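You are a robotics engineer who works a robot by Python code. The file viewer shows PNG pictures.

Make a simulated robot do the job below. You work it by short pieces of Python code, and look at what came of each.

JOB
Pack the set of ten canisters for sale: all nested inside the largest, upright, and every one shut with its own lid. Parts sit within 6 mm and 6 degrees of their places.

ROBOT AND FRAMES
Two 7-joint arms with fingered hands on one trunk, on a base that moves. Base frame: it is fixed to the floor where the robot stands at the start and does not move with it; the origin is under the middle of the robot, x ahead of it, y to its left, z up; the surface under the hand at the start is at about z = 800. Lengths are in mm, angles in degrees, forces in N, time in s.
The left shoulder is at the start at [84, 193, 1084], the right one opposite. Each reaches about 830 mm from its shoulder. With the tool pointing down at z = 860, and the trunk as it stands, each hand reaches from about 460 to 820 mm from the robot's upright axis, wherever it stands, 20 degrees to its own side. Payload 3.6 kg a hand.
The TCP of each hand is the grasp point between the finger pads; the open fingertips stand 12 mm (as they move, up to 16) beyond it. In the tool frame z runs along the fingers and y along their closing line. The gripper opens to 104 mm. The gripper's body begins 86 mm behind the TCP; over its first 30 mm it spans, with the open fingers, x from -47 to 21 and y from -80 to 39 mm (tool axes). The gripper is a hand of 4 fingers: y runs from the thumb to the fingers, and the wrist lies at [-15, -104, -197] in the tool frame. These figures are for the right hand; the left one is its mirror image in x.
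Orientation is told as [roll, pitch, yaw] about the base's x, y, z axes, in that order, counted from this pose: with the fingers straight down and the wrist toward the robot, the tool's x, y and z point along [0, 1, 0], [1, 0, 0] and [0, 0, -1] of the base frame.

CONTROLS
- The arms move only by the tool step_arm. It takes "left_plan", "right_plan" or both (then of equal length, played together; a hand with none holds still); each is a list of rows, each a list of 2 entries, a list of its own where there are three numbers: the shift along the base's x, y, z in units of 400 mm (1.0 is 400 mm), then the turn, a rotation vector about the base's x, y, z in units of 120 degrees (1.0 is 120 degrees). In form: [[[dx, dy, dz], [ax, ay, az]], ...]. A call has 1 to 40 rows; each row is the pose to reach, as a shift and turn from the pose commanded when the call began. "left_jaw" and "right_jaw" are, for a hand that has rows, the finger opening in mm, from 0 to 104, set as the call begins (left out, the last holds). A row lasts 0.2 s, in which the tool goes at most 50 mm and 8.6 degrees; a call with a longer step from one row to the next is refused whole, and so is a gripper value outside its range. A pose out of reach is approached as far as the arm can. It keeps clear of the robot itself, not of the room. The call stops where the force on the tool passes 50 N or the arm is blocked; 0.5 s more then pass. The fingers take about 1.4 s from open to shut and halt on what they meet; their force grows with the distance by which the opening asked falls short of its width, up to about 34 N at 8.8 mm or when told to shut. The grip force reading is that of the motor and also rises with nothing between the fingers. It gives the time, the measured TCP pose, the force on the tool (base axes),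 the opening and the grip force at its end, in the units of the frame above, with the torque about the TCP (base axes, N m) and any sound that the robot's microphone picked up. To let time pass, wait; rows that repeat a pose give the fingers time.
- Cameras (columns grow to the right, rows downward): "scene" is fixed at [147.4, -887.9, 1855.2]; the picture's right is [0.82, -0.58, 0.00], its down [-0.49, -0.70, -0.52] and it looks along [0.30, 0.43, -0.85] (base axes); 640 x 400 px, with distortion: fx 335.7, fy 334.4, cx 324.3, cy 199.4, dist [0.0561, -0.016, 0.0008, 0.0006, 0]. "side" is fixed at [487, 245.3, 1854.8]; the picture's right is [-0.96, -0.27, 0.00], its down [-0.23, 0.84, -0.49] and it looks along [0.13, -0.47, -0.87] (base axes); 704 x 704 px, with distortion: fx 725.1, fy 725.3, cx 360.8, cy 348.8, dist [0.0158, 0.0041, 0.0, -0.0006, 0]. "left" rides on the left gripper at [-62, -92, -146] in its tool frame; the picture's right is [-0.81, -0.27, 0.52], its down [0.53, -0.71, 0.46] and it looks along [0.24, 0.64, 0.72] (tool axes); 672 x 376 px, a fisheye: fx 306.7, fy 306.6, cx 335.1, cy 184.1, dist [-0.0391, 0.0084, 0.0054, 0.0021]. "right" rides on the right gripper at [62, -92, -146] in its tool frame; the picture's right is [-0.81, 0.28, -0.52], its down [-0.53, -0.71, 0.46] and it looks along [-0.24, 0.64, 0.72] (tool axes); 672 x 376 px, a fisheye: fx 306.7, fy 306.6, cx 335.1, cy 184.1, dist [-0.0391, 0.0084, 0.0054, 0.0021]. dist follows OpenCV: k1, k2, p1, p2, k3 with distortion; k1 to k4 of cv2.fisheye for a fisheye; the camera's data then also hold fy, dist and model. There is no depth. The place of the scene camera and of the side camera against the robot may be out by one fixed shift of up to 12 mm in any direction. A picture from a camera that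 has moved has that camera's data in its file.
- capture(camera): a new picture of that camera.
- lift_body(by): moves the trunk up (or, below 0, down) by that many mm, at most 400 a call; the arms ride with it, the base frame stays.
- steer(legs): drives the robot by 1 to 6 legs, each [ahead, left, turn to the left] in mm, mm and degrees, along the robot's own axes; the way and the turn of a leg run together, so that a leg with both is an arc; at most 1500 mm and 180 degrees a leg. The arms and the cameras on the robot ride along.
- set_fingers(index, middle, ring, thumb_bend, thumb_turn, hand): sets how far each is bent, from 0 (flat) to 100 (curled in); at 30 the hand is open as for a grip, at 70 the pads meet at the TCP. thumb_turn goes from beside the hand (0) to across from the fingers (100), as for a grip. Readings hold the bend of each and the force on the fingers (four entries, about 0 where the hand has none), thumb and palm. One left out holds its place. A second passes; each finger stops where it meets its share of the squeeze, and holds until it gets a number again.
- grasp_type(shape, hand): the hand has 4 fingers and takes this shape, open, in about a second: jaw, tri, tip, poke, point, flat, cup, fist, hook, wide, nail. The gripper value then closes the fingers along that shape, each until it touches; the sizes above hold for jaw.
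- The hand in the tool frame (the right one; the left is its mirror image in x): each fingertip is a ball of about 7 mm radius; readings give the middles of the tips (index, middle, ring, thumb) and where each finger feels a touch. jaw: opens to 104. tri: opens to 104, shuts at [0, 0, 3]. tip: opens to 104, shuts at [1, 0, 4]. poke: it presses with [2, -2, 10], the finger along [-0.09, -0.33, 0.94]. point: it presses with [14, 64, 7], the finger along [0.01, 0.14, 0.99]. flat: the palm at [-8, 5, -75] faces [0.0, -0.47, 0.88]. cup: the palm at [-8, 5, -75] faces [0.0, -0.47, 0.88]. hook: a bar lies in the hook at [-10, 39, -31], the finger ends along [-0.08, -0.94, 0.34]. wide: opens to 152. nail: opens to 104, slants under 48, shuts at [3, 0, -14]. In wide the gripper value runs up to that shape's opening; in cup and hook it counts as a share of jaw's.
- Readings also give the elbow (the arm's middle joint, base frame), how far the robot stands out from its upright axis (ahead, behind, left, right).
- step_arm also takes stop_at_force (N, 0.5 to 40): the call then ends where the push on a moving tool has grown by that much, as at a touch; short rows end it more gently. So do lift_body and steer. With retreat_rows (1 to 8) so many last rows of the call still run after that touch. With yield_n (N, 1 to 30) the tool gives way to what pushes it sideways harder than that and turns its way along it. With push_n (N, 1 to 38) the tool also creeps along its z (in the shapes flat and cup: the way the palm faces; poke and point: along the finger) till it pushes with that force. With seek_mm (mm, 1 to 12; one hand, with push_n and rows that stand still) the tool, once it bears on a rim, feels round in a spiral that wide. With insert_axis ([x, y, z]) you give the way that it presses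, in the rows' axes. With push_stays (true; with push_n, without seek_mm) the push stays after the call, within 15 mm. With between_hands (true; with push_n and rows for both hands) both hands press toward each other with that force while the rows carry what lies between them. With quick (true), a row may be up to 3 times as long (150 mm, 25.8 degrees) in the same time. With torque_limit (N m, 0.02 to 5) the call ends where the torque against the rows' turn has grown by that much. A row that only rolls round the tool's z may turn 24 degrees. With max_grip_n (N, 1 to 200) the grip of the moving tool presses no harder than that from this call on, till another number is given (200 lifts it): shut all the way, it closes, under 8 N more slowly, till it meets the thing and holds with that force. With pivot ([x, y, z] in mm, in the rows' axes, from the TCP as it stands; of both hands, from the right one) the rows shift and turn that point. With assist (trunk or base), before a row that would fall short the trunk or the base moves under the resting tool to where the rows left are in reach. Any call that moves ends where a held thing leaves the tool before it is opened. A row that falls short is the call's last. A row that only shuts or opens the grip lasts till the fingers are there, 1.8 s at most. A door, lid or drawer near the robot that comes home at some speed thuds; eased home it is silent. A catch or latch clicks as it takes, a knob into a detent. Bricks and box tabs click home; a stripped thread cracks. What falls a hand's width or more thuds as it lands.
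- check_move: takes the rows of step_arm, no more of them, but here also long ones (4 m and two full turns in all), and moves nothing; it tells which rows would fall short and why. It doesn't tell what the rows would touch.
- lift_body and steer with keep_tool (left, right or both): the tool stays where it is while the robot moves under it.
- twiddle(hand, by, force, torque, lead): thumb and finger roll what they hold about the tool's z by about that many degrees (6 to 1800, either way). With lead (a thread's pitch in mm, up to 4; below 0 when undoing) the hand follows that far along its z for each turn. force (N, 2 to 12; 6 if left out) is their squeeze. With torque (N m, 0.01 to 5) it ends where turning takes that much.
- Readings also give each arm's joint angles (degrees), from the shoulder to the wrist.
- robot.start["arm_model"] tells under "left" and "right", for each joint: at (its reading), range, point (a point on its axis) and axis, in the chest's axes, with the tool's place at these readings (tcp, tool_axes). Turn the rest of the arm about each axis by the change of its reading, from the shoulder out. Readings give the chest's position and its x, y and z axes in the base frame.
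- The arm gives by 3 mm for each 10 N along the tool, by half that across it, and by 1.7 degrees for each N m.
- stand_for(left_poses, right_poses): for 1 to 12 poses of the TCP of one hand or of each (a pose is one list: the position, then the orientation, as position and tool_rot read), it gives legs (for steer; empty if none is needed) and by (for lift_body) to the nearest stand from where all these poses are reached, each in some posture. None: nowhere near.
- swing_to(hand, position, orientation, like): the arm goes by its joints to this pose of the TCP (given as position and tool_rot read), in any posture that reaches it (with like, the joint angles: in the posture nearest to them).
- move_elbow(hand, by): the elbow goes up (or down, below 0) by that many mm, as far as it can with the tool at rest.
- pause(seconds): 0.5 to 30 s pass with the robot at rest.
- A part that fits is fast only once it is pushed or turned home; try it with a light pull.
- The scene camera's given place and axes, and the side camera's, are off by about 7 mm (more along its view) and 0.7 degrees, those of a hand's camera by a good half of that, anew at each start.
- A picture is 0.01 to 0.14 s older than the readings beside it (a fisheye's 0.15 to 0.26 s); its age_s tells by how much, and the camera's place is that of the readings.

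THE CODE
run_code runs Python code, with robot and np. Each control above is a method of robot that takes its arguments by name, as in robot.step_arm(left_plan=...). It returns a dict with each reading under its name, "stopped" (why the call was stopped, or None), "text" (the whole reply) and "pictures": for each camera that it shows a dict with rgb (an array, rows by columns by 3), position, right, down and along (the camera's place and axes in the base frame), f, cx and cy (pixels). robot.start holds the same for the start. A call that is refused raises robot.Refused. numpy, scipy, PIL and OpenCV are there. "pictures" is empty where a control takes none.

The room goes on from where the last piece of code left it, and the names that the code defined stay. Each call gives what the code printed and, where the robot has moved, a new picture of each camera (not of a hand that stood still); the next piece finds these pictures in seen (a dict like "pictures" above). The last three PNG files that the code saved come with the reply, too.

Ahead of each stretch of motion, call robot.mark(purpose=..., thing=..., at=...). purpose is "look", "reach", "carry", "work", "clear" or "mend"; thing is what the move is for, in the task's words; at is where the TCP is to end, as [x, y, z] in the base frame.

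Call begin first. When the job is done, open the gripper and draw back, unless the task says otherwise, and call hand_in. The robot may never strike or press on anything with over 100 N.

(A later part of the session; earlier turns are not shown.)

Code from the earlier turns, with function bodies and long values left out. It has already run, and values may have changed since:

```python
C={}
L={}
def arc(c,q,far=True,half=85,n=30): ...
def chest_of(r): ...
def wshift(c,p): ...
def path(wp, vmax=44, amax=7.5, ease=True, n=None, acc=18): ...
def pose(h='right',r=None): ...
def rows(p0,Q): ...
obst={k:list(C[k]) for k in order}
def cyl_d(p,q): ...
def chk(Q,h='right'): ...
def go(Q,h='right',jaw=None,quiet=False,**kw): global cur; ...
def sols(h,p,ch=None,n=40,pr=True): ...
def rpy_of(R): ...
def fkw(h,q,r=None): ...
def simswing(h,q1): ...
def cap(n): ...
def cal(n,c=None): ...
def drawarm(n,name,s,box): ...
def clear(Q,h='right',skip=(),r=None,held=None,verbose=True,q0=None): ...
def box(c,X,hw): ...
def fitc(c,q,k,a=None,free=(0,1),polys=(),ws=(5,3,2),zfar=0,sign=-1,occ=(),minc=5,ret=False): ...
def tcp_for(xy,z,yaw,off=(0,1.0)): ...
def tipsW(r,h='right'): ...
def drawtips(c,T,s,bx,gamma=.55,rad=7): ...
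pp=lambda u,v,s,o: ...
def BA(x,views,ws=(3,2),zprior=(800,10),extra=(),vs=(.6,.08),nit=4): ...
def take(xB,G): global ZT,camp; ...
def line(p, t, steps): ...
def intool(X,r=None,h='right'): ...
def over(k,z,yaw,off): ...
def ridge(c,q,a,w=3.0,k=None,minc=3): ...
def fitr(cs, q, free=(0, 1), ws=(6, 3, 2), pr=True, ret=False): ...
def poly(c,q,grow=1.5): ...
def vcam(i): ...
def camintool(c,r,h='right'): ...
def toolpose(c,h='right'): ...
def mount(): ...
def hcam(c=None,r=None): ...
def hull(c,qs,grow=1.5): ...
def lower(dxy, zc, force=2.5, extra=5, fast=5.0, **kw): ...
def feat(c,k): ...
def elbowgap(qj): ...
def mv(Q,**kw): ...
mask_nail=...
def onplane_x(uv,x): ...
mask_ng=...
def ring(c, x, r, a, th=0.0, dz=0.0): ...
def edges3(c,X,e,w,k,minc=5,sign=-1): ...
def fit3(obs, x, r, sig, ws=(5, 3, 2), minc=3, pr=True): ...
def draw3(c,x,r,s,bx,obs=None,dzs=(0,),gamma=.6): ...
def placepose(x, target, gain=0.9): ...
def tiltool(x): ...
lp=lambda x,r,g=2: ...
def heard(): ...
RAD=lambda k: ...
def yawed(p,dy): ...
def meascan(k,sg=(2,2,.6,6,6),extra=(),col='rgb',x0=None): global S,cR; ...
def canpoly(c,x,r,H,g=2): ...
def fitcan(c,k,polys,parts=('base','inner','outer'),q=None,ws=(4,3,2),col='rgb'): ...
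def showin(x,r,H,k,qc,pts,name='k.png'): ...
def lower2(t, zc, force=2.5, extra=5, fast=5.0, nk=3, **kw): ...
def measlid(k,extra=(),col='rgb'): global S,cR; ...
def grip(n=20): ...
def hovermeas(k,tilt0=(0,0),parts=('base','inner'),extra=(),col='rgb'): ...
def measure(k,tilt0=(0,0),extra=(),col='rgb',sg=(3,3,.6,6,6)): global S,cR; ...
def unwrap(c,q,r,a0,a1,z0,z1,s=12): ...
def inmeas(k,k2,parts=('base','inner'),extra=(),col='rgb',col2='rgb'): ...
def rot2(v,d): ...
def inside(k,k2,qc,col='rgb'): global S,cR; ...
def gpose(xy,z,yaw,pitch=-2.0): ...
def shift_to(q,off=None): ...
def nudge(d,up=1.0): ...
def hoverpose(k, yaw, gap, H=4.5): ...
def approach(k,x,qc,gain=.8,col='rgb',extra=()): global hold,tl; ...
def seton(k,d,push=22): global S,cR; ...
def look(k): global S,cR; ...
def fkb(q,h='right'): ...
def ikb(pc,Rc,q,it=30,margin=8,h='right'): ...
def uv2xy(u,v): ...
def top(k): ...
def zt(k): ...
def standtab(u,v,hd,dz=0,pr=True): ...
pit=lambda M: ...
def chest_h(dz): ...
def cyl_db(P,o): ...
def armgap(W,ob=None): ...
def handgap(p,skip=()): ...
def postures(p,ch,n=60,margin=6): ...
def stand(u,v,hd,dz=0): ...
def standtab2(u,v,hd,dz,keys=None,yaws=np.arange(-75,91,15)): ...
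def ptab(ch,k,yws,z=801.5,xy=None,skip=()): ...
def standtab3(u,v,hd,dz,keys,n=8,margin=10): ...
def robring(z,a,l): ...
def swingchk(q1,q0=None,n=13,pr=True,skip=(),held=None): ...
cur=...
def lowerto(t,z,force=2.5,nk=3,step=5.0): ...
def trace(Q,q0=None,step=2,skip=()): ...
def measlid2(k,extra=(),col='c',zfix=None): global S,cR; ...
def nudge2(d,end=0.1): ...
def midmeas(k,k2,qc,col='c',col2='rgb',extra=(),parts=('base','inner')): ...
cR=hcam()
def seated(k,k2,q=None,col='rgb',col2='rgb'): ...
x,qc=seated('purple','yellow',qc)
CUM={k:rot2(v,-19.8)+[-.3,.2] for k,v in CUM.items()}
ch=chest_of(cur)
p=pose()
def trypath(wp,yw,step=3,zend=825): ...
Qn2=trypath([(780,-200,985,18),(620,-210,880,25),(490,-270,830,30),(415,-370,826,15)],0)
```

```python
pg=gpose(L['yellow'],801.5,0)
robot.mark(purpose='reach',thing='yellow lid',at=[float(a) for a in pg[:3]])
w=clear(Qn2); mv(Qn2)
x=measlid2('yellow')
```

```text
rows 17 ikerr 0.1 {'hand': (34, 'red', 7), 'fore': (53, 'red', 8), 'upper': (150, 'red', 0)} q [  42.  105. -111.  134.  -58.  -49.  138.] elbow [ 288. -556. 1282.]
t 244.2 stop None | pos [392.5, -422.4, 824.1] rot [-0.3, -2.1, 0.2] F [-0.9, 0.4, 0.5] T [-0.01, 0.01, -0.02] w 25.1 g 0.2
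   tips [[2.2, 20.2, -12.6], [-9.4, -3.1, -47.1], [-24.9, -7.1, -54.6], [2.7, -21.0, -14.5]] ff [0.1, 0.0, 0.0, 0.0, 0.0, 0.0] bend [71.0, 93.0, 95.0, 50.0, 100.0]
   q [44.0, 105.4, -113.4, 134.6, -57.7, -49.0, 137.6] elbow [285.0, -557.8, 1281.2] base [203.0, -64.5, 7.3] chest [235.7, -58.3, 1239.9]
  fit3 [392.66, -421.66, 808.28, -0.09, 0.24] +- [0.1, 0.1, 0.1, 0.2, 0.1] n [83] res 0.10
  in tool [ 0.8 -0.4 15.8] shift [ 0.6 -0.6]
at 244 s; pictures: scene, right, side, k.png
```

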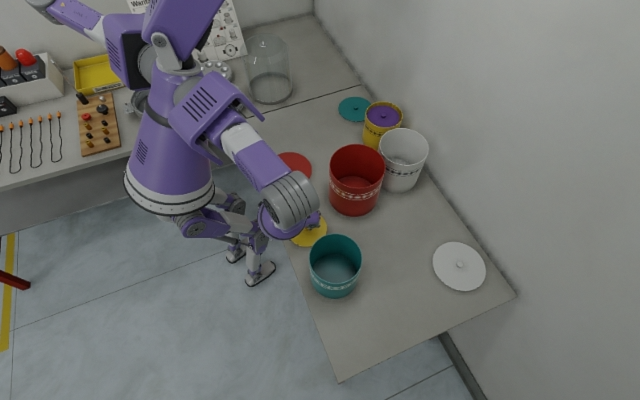

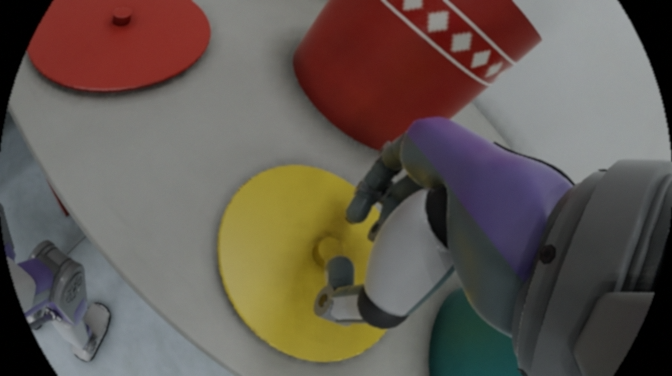

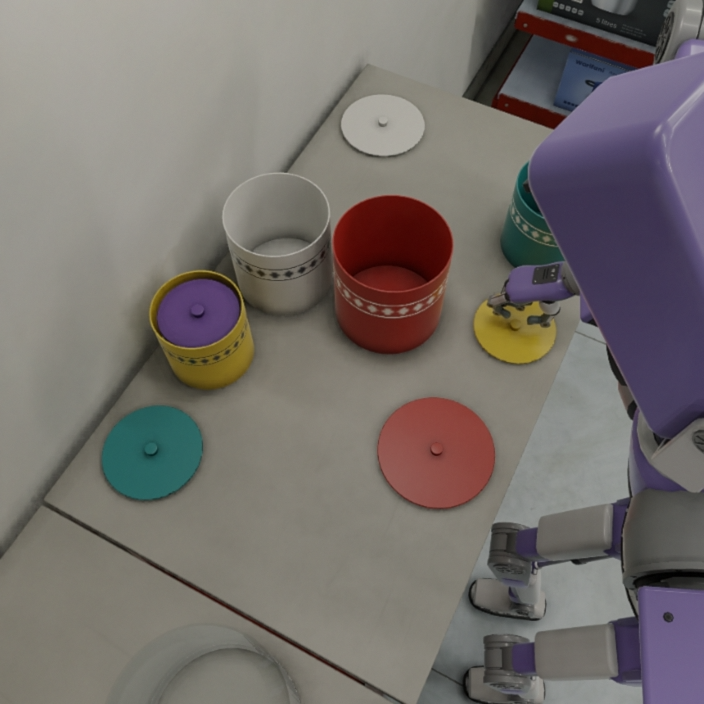

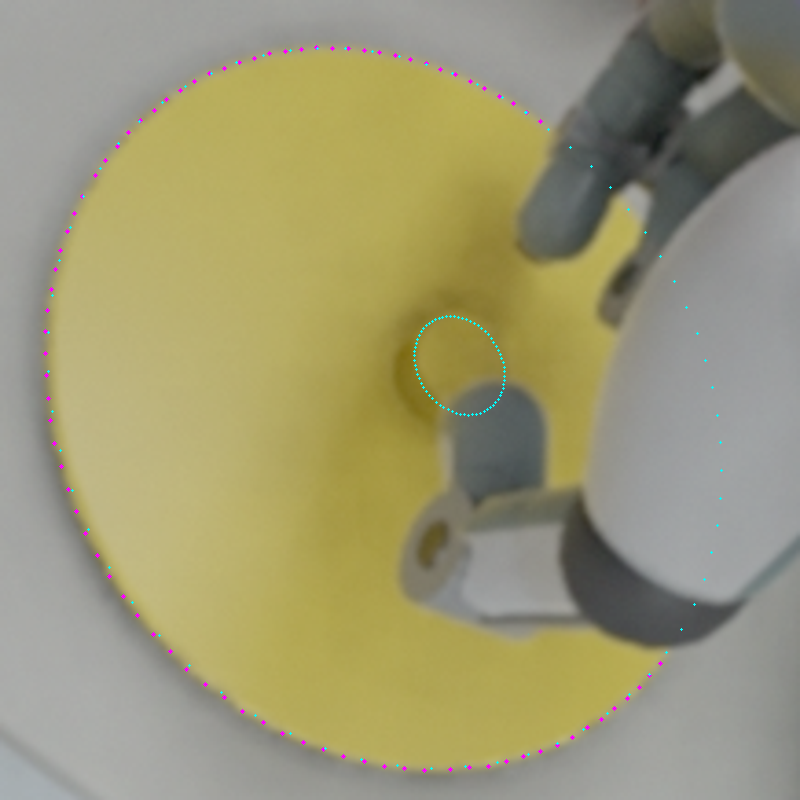

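```python
def settle(k,x,col='c'):
    # down to 3 mm over the lid, measure, then correct on the last millimetres
    L[k][:2]=x[:2]; p=pose(); t=p.copy(); t[:2]+=shift_to(x); t[2]-=intool(x)[2]+6.8-3.2
    n=max(3,int((p[2]-t[2])/5)+1); s=np.sin(np.linspace(0,1,n+1)[1:]*np.pi/2); Q=p+np.outer(np.clip(np.arange(1,n+1)/2,0,1),t-p); Q[:,2]=p[2]+s*(t[2]-p[2])
    r=go(Q,stop_at_force=2.5,quiet=True); print(r['stopped'],pose(),r['right_force'],r['right_finger forces'])
    x=measlid2(k,col=col); L[k][:2]=x[:2]
    if r['stopped'] or np.linalg.norm(shift_to(x))>4: return x
    p=pose(); d=np.r_[shift_to(x),0,0,0,0]; gap=intool(x)[2]+6.8
    go([p+d-[0,0,z,0,0,0] for z in np.arange(.8,gap+3.1,1.0)],stop_at_force=2)
    x=measlid2(k,col=col); L[k][:2]=x[:2]; return x
x=settle('yellow',x)
```

```text
None [ 391.6 -421.9  805.1   -0.6   -2.     0.1] [0.4, 0.2, -0.1] [0.1, 0.0, 0.0, 0.0, 0.1, 0.0]
  fit3 [392.35, -420.99, 808.12, -0.04, 0.09] +- [0.1, 0.1, 0.1, 0.2, 0.1] n [81] res 0.07
  in tool [ 0.9  0.9 -3. ] shift [ 1.1 -0.5]
t 247.5 stop stopped in row 7 (right hand): the force on the tool changed by as much as was asked; the commanded pose now lies on the row's line, as far along as the tool got | pos [393.7, -422.1, 801.5] rot [-0.6, -2.0, 0.1] F [0.7, 1.2, -0.3] T [0.02, 0.01, 0.02] w 26.0 g 0.0
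   tips [[2.2, 20.2, -12.6], [-9.4, -3.1, -47.1], [-24.9, -7.1, -54.6], [2.7, -21.0, -14.5]] ff [0.0, 0.1, 0.1, 0.0, 0.2, 0.0] bend [71.0, 93.0, 95.0, 50.0, 100.0]
   q [43.9, 100.6, -114.0, 131.0, -56.7, -50.9, 137.8] elbow [295.9, -558.2, 1255.6] base [203.0, -64.5, 7.3] chest [235.6, -58.2, 1239.8]
  fit3 [393.32, -420.82, 808.23, -0.0, 0.06] +- [0.1, 0.1, 0.1, 0.1, 0.1] n [83] res 0.08
  in tool [ 1.2 -0.1 -6.7] shift [ 0.  -0.1]
at 247 s; pictures: scene, right, side, k.png
```

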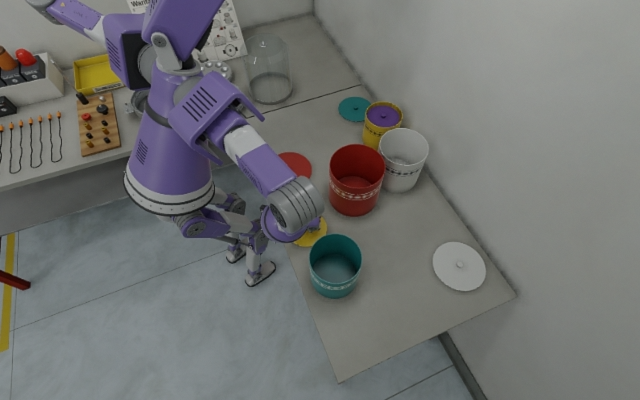

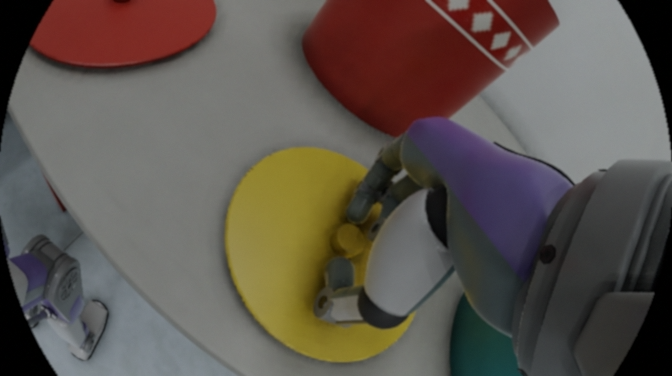

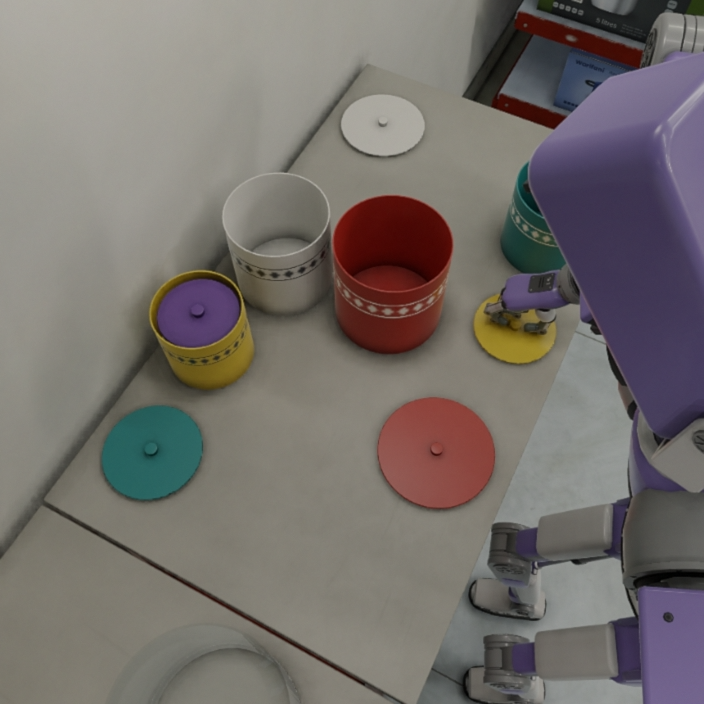

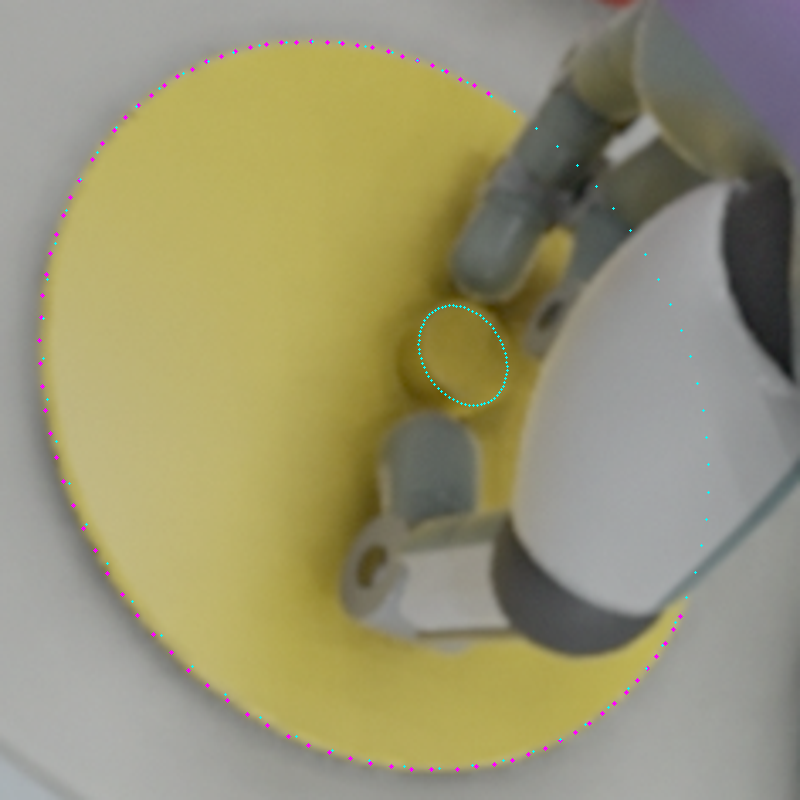

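```python
grip(20); hold=np.array([1.3,0,-7]); x,r,ob=measure('yellow',(2,0),col='c'); hold=intool(x); tl=tiltool(x)
p=pose(); t=hoverpose('yellow',15,30)
wp=[(p[0]+3,p[1]+8,820,2),(420,-345,828,18),(492,-250,834,32),(620,-195,885,27),(750,-205,972,19)]
Q=path([p]+[np.r_[w[:3],0,-2,w[3]] for w in wp]+[t+[-25,8,8,0,0,0],t]); clear(Q,held=(70,-2)); Qa=np.vstack([Q,[t-[0,0,32,0,0,0]]]); trace(Qa,skip=['yellow']); chk(Qa)
```

```text
t 249.8 stop None | pos [393.5, -422.5, 801.0] rot [-0.4, -2.1, 0.2] F [-0.9, 0.9, 3.2] T [0.05, -0.06, 0.05] w 12.4 g 19.6
   tips [[6.0, 12.5, -13.0], [-9.1, -2.0, -57.6], [-26.2, -4.9, -65.2], [1.7, -14.9, -15.7]] ff [19.7, 0.0, 0.0, 0.0, 19.1, 0.1] bend [74.0, 100.0, 100.0, 50.0, 100.0]
   q [43.8, 100.5, -114.0, 130.7, -57.2, -50.9, 138.2] elbow [295.7, -557.8, 1253.3] base [203.0, -64.5, 7.3] chest [235.5, -58.0, 1239.9]
   >> left_mean force: [-0.13, -0.06, -0.08]
   >> right_mean force: [-0.33, 0.98, 3.45]
   >> right_touch: [[4.4, 8.9, -10.2], -, -, [2.4, -10.2, -12.7]]
  fit3 [393.01, -420.59, 808.35, 0.15, 0.1] +- [0.1, 0.1, 0.1, 0.2, 0.1] n [83] res 0.07
  in tool [ 1.9 -0.2 -7.4] tilt [2.2 0.6]
rows 18 ikerr 0.1 {'hand': (33, 'yellow', 17), 'fore': (59, 'red', 9), 'upper': (141, 'red', 17), 'held': (26, 'yellow', 12)} q [ 91.  50. -71.  82.  59. -55.  28.] elbow [ 517. -438. 1162.]
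0 [ 396 -417  817    0   -2    1] q [  44  104 -113  134  -57  -49  137] elb [ 291 -557 1273] e 0.0 arm 81 hand (66, 'red')
2 [ 413 -363  827    0   -2   14] q [  44  102 -107  139  -53  -43  122] elb [ 296 -558 1266] e 0.0 arm 101 hand (56, 'red')
4 [ 451 -293  831    0   -2   27] q [ 46  95 -96 143 -31 -39  95] elb [ 318 -558 1229] e 0.1 arm 115 hand (51, 'red')
6 [ 512 -236  838    0   -2   32] q [ 53  84 -87 141  -3 -43  72] elb [ 353 -546 1179] e 0.0 arm 72 hand (55, 'red')
8 [ 582 -202  866    0   -2   29] q [ 64  74 -81 137  18 -51  62] elb [ 395 -526 1151] e 0.0 arm 61 hand (47, 'red')
10 [ 653 -196  908    0   -2   25] q [ 74  69 -76 130  35 -56  55] elb [ 429 -510 1153] e 0.0 arm 70 hand (58, 'red')
12 [ 716 -201  961    0   -2   21] q [ 84  65 -72 121  48 -61  49] elb [ 457 -495 1166] e 0.0 arm 106 hand (94, 'red')
14 [ 796 -218  972    0   -2   16] q [ 88  57 -71 103  53 -60  41] elb [ 489 -469 1165] e 0.0 arm 112 hand (103, 'white')
16 [ 856 -239  969   -1   -2   15] q [ 91  51 -71  86  58 -56  31] elb [ 512 -444 1164] e 0.0 arm 108 hand (84, 'white')
18 [ 867 -243  933   -1   -2   15] q [ 88  49 -72  80  57 -51  29] elb [ 516 -434 1149] e 0.0 arm 81 hand (67, 'white')
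check: every row is in reach
at 250 s; pictures: scene, right, side
```

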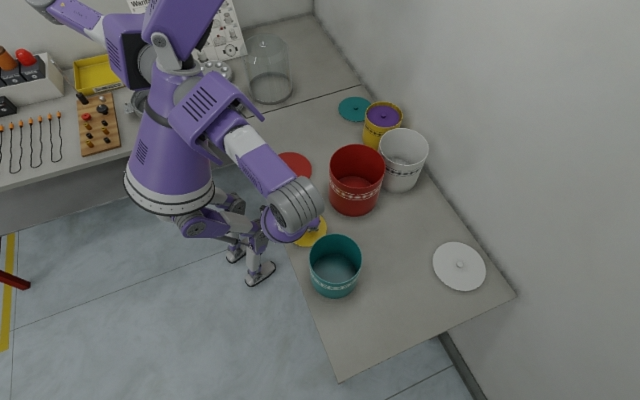

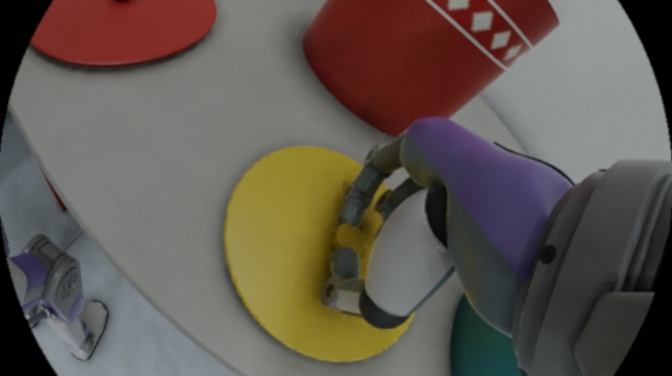

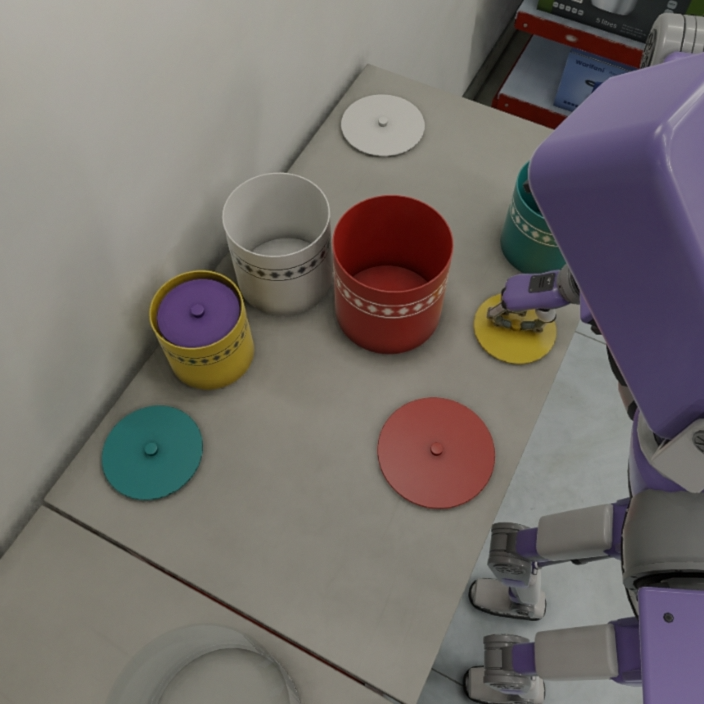

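```python
robot.mark(purpose='carry',thing='yellow lid onto the yellow canister',at=[float(t[0]),float(t[1]),float(C['yellow'][2]-4)])
mv(Q)
x,qc=hovermeas('yellow',tl,col='rgb')
```

```text
t 253.8 stop None | pos [867.2, -241.7, 962.5] rot [-0.4, -2.3, 15.2] F [-0.2, 0.1, -0.8] T [0.01, 0.01, 0.0] w 11.5 g 19.3
   tips [[4.5, 12.9, -12.4], [-8.8, -2.4, -59.4], [-25.5, -4.9, -66.2], [4.8, -15.4, -15.2]] ff [17.0, 0.0, 0.0, 0.0, 17.0, 0.1] bend [74.0, 100.0, 100.0, 50.0, 100.0]
   q [90.4, 49.4, -70.4, 82.2, 58.2, -55.3, 27.8] elbow [515.6, -437.1, 1155.1] base [203.0, -64.5, 7.3] chest [235.9, -58.3, 1239.5]
   >> right_touch: [[4.9, 8.6, -12.0], -, -, [4.9, -10.4, -13.1]]
  fit3 [865.42, -238.36, 969.37, 2.57, 1.01] +- [0.1, 0.1, 0.1, 0.2, 0.1] n [80] res 0.14
  in tool [ 3.6 -0.6 -6.9] tilt [2.6 3.1]
  can yellow [868.87, -241.59, 937.41] n [36, 10] res [0.2, -0.39]
  can yellow [869.11, -241.62, 937.41] n [36] res [0.01]
  can yellow [868.65, -241.46, 937.41] n [10] res [-0.02]
  lid-can [-3.5  3.2] height over rim 32.0
at 254 s; pictures: scene, right, side, k.png
```

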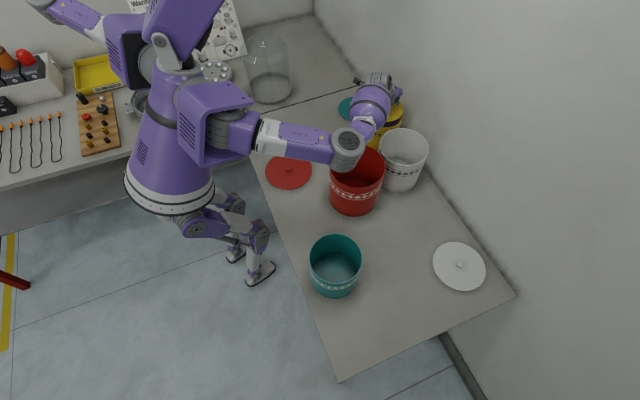

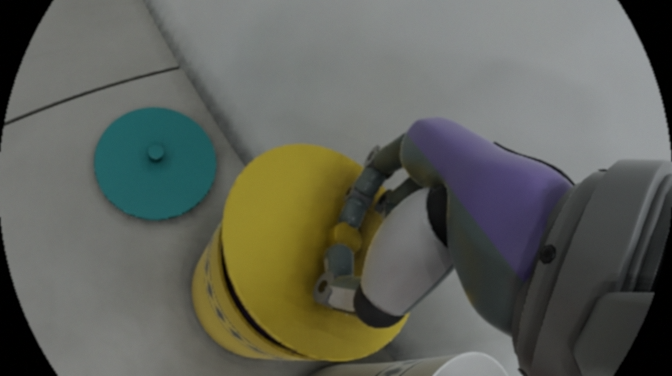

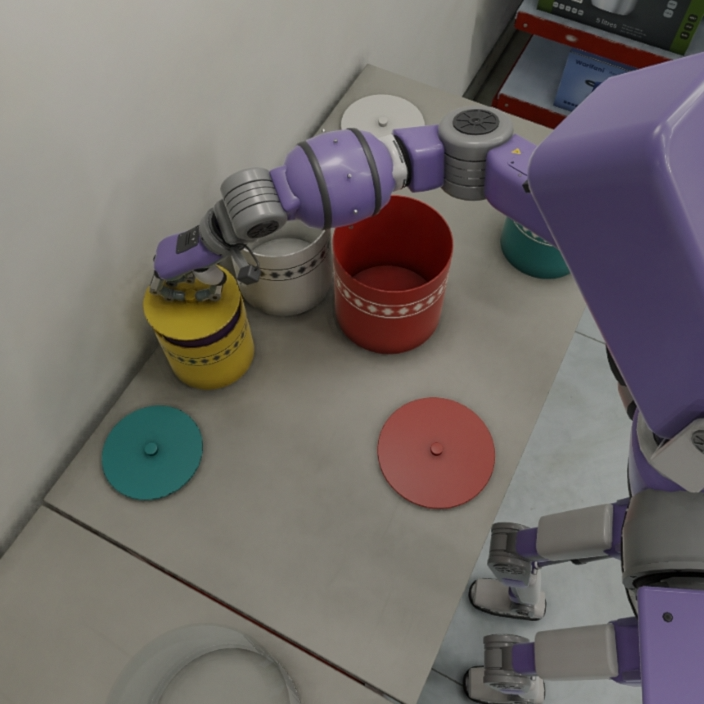

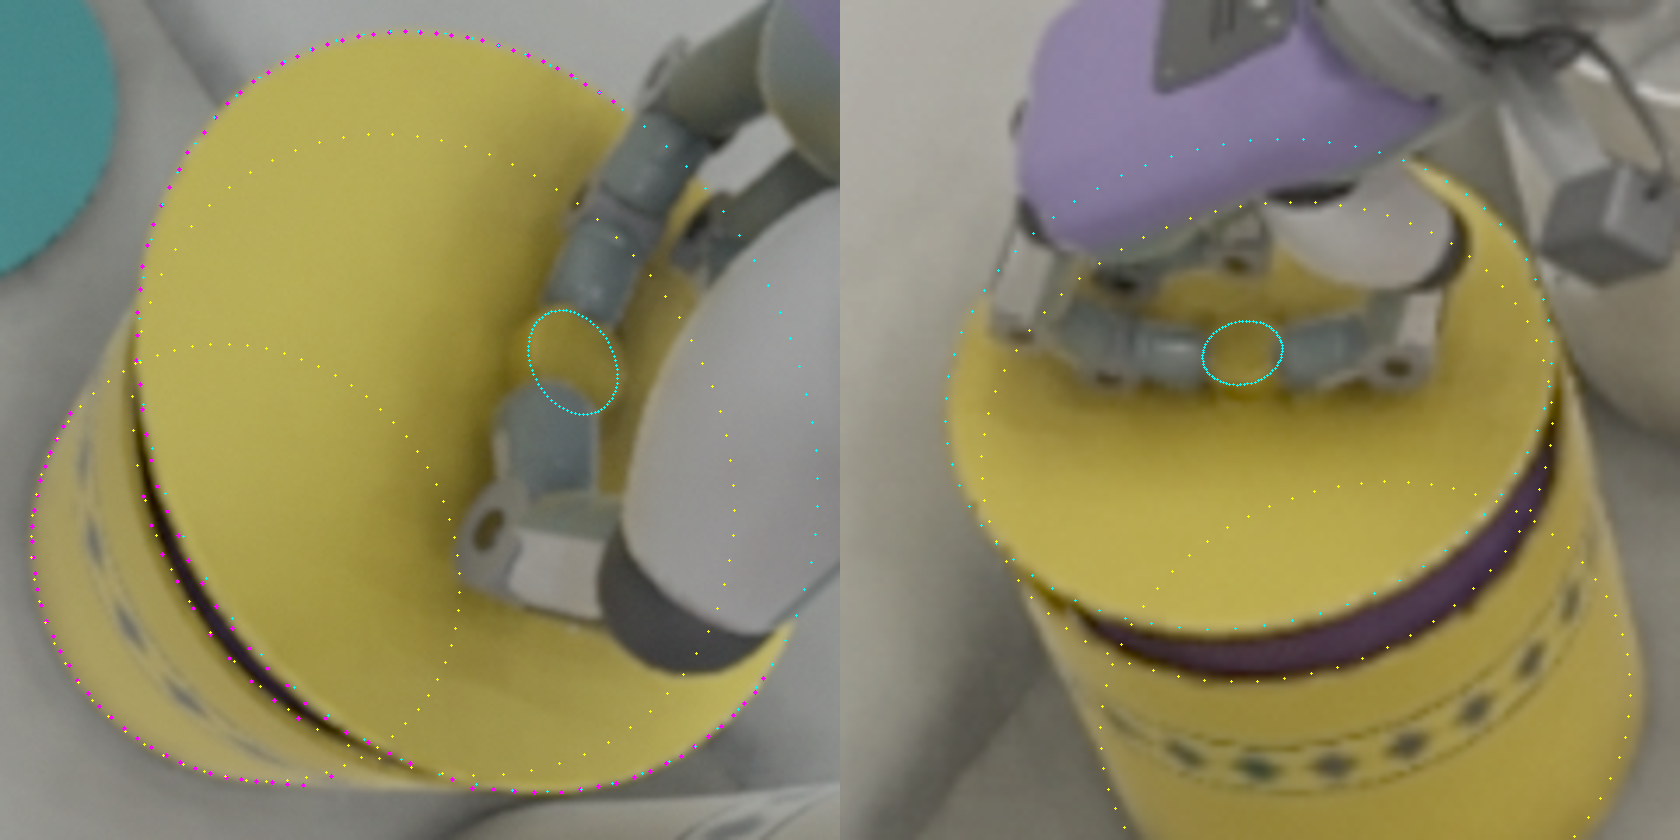

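```python
x,qc=approach('yellow',x,qc,gain=.9,col='rgb')
```

```text
t 255.1 stop None | pos [871.1, -246.0, 940.9] rot [-3.1, -2.5, 14.9] F [-0.3, -0.1, -1.0] T [0.0, -0.02, -0.01] w 11.5 g 20.0
   tips [[4.5, 12.9, -12.4], [-8.8, -2.4, -59.4], [-25.5, -4.9, -66.2], [4.8, -15.4, -15.2]] ff [16.9, 0.0, 0.0, 0.1, 16.9, 0.1] bend [74.0, 100.0, 100.0, 50.0, 100.0]
   q [89.3, 48.3, -72.8, 80.3, 54.5, -53.0, 29.2] elbow [517.5, -432.1, 1153.1] base [203.0, -64.5, 7.3] chest [234.6, -59.3, 1240.3]
   >> right_touch: [[5.1, 9.9, -11.4], -, -, [5.7, -10.1, -13.3]]
  fit3 [869.26, -242.26, 947.62, -0.17, 0.06] +- [0.1, 0.1, 0.1, 0.2, 0.1] n [81] res 0.14
  in tool [ 3.7 -0.5 -7. ] tilt [2.6 2.9]
  can yellow [865.42, -241.0, 937.41] n [36] res [-0.01]
lid-can [ 3.8 -1.3] by grip [ 3.8 -1.3] 10.2
at 255 s; pictures: scene, right, side, k.png
```

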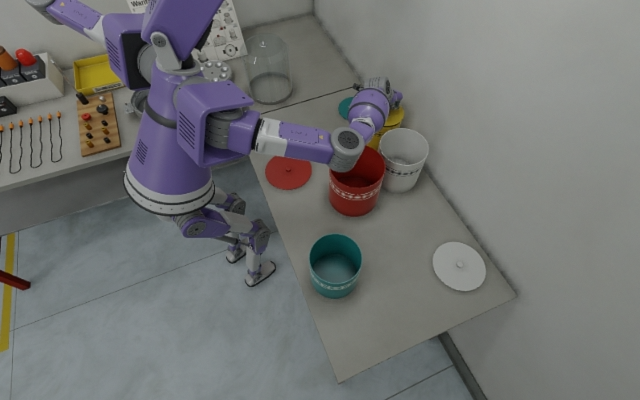

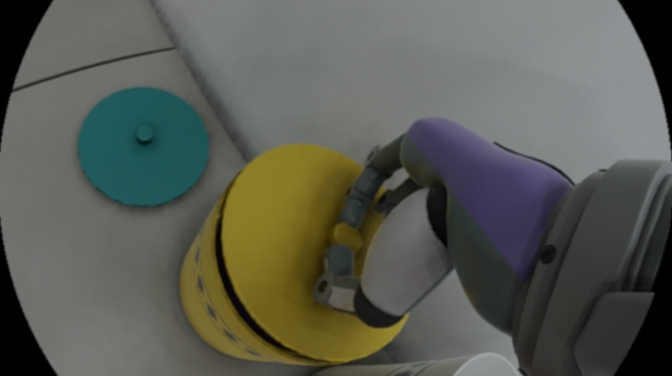

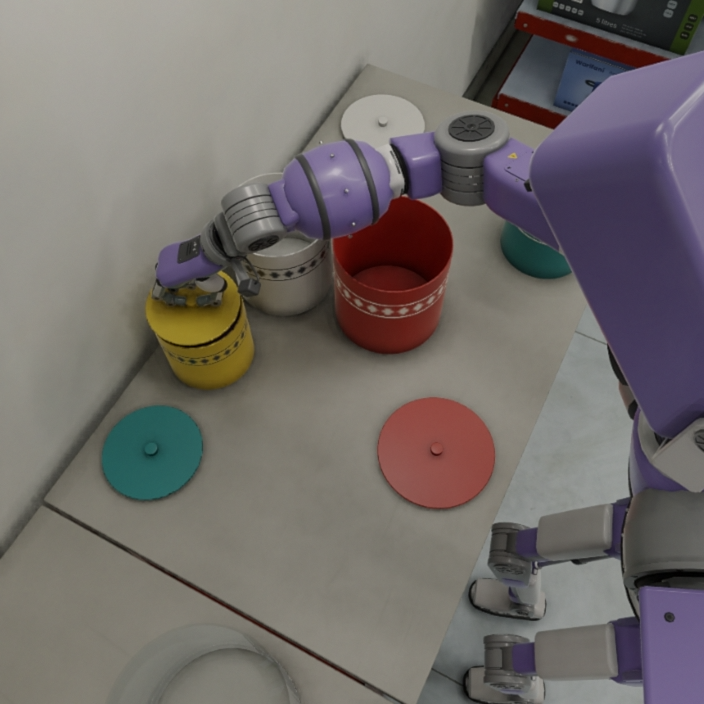

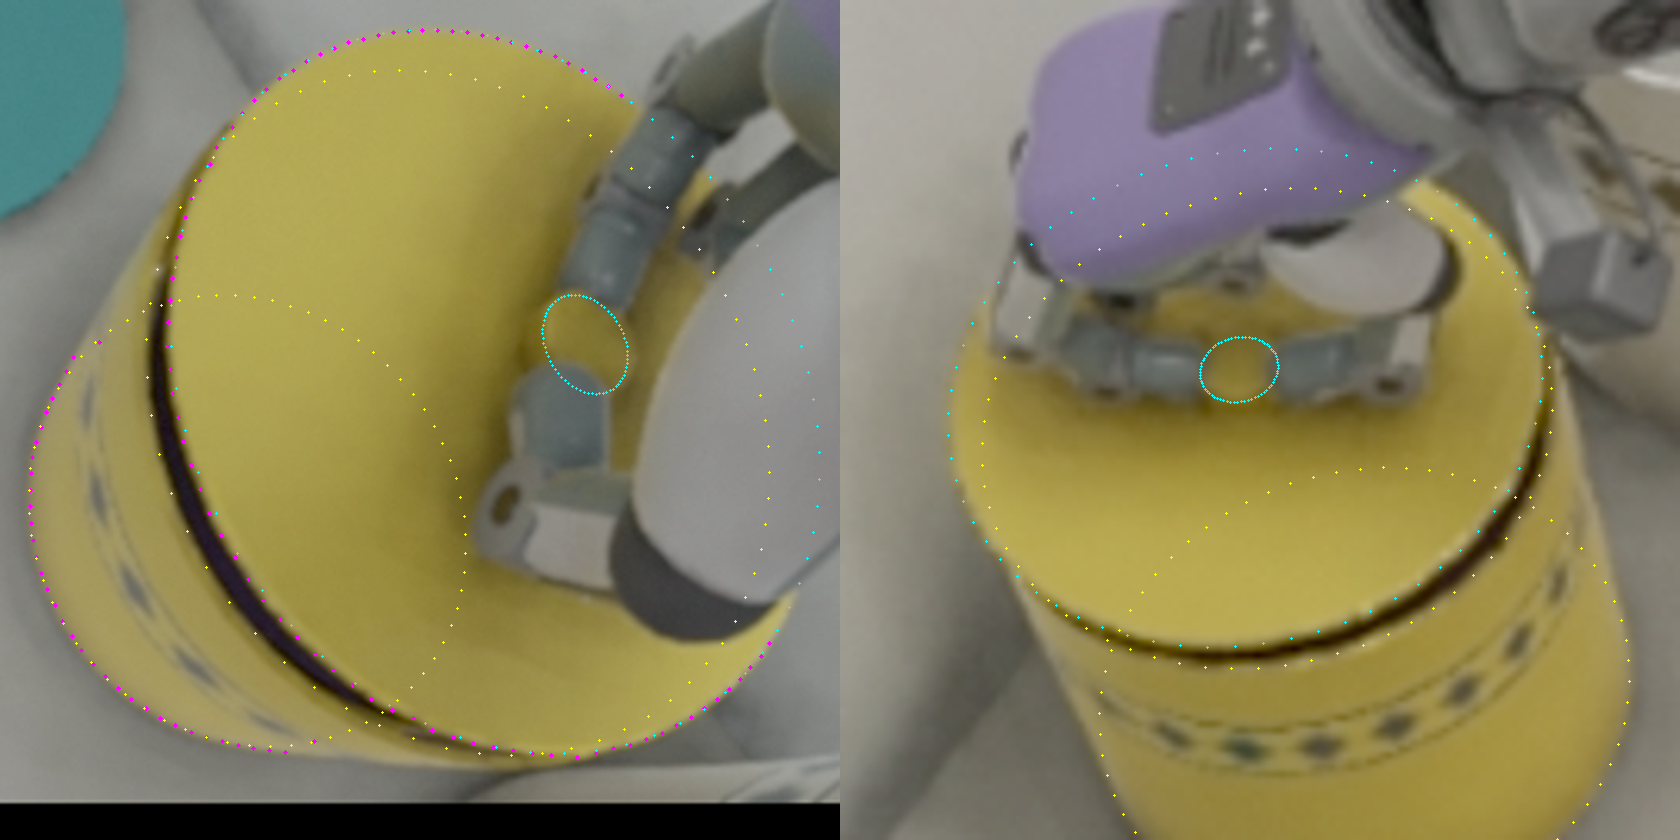

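```python
hold=intool(x); tl=tiltool(x)
q2,_=fitcan(cR,'yellow',mask_ng+[lp(x,RAD('yellow'),1)],('inner',),q=qc,ws=(3,2)); d=(qc[:2]+q2[:2])/2-x[:2]; print(d)
C['yellow'][:2]=qc[:2]
lower(d,C['yellow'][2]+3+hold[2],force=3); print('over rim',pose()[2]-hold[2]-C['yellow'][2])
x,qc=midmeas('yellow','yellow',qc,col='rgb',parts=('base',))
```

```text
can yellow [865.47, -241.05, 937.41] n [20] res [-0.02]
[-3.8  1.2]
t 257.1 stop stopped in row 8 (right hand): the force on the tool changed by as much as was asked; the commanded pose now lies on the row's line, as far along as the tool got | pos [865.6, -245.9, 933.9] rot [-3.2, -2.5, 14.9] F [-0.8, 0.8, 1.0] T [0.01, 0.08, -0.05] w 11.6 g 20.2
   tips [[2.9, 13.2, -12.4], [-8.8, -2.4, -59.4], [-25.5, -4.9, -66.2], [4.8, -15.4, -15.2]] ff [19.9, 0.0, 0.1, 0.0, 19.3, 0.0] bend [74.0, 100.0, 100.0, 50.0, 100.0]
   q [88.3, 48.5, -72.9, 81.2, 53.5, -52.6, 30.2] elbow [517.0, -431.9, 1148.4] base [203.0, -64.5, 7.3] chest [234.4, -59.2, 1240.3]
   >> right_touch: [[2.6, 8.7, -10.6], -, -, [3.4, -9.7, -10.9]]
over rim 3.45037987325793
  fit3 [864.22, -243.33, 940.87, 0.29, 0.46] +- [0.1, 0.1, 0.1, 0.2, 0.2] n [80] res 0.18
  in tool [ 2.4 -0.4 -7.1] tilt [2.9 3.6]
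  can yellow [864.32, -242.63, 937.41] n [37] res [-0.03]
  can yellow [864.3, -242.67, 937.41] n [37] res [-0.05]
  lid-can [-0.1 -0.7] over rim 3.5
at 257 s; pictures: scene, right, side, k.png
```

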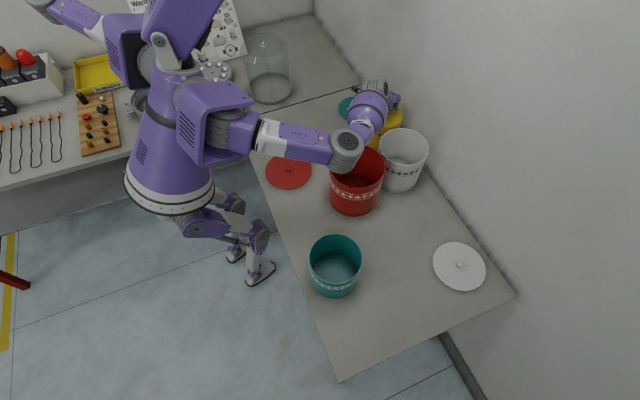

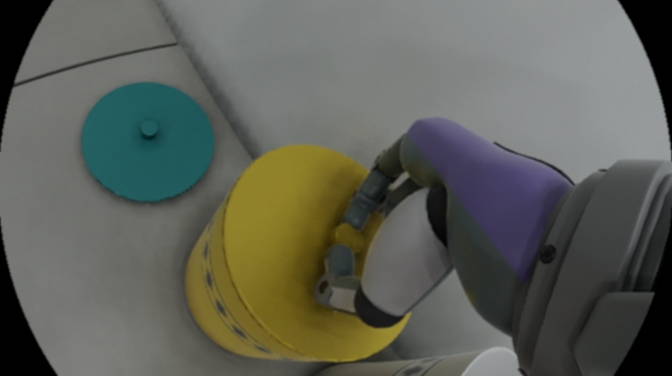

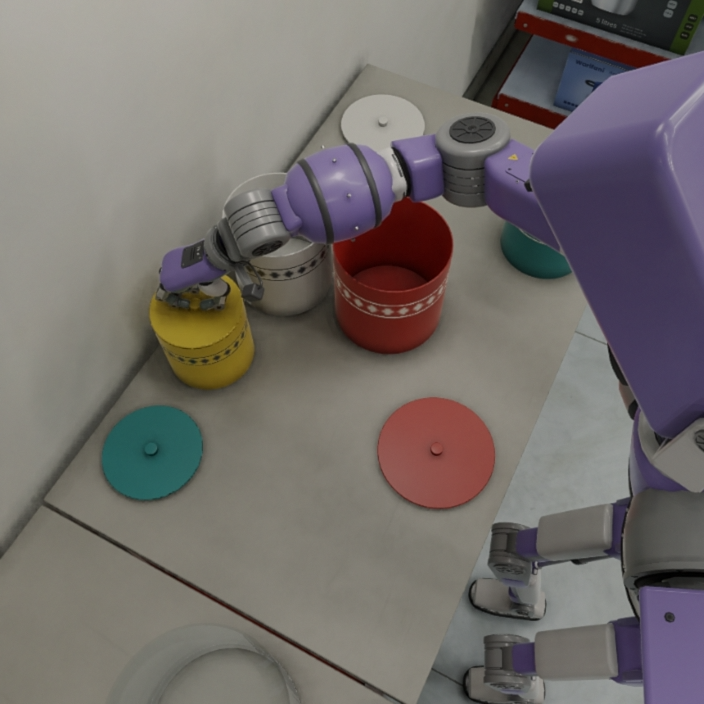

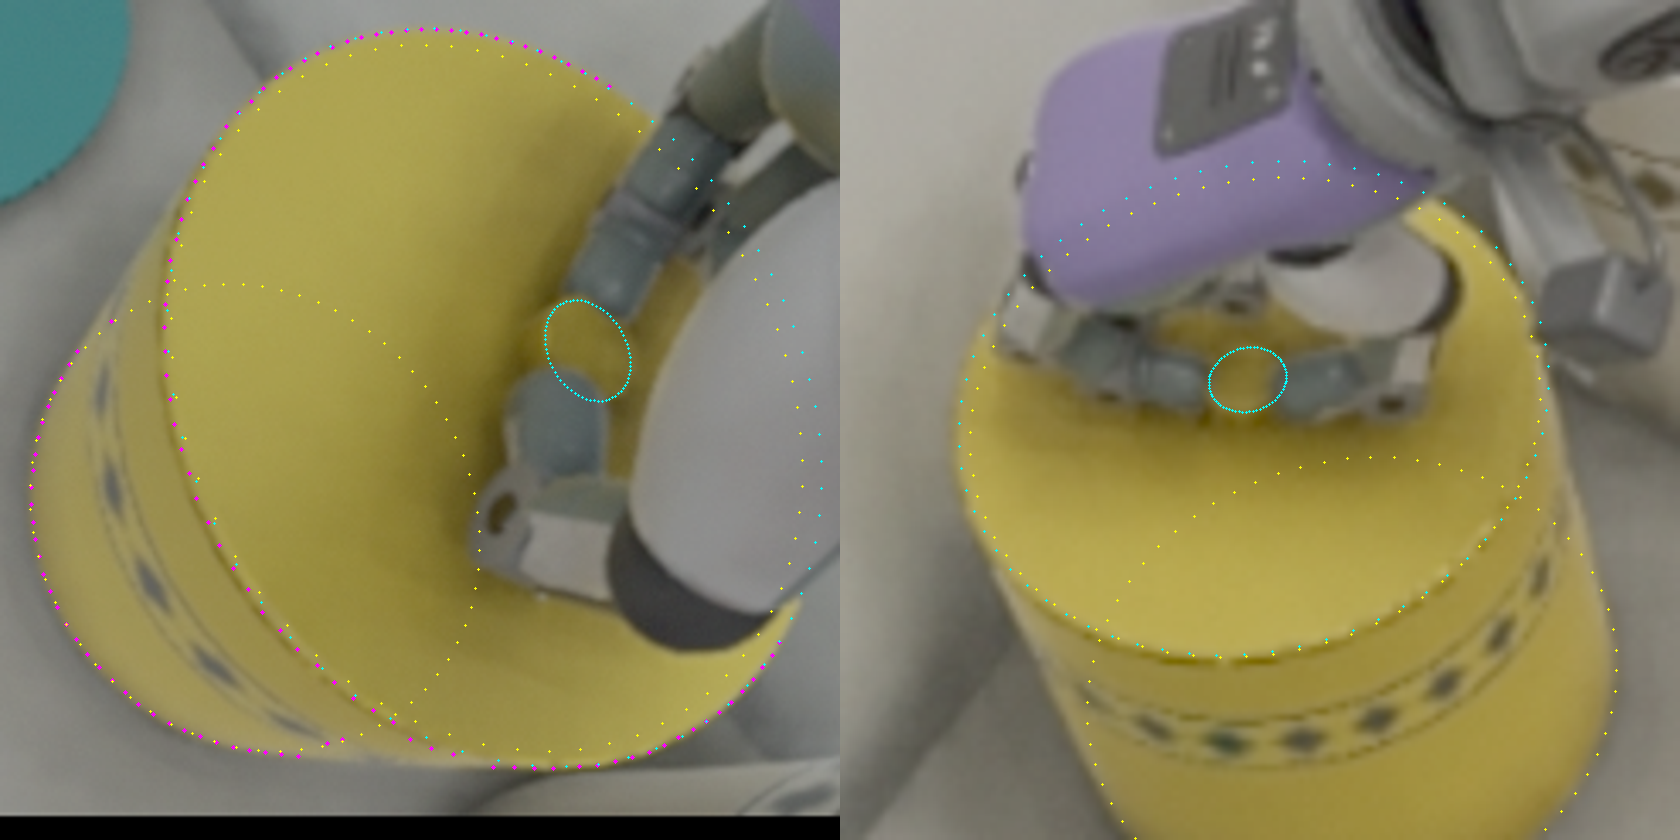

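```python
hold=intool(x); tl=tiltool(x); C['yellow'][:2]=qc[:2]
robot.mark(purpose='work',thing='press the yellow lid home',at=[float(a) for a in pose()[:3]-[0,0,2]])
p=pose(); go([p]*5,push_n=22); print(heard())
x,r,H,b,ob=meascan('yellow',col='rgb'); look('yellow')
```

```text
t 258.2 stop None | pos [867.5, -243.8, 931.1] rot [-2.8, -3.0, 14.9] F [-6.3, -0.4, 20.8] T [0.03, 0.17, -0.06] w 12.7 g 19.8
   tips [[3.0, 12.6, -13.8], [-8.8, -2.4, -59.4], [-25.5, -4.9, -66.2], [5.1, -15.6, -16.0]] ff [26.8, 0.1, 0.1, 0.1, 38.1, 0.1] bend [74.0, 100.0, 100.0, 50.0, 100.0]
   q [87.6, 48.2, -72.5, 80.5, 53.2, -51.5, 30.1] elbow [516.8, -433.7, 1150.5] base [202.9, -64.5, 7.3] chest [232.1, -57.3, 1240.1]
   >> left_mean force: [-0.07, -0.04, -0.22]
   >> right_mean force: [-3.92, 0.16, 13.64]
   >> right_touch: [[3.1, 9.0, -11.0], -, -, [2.5, -10.7, -10.6]]
   >> heard: snap
['heard: snap']
  fit3 [865.7, -241.21, 939.06, 0.07, 0.06] +- [0.1, 0.1, 0.1, 0.1, 0.0] n [79, 47] res 0.13
  in tool [ 2.6 -0.7 -8.1] tilt [3.  2.9] bottom [ 865.6 -241.   802.9]
at 258 s; pictures: scene, side, k.png
```

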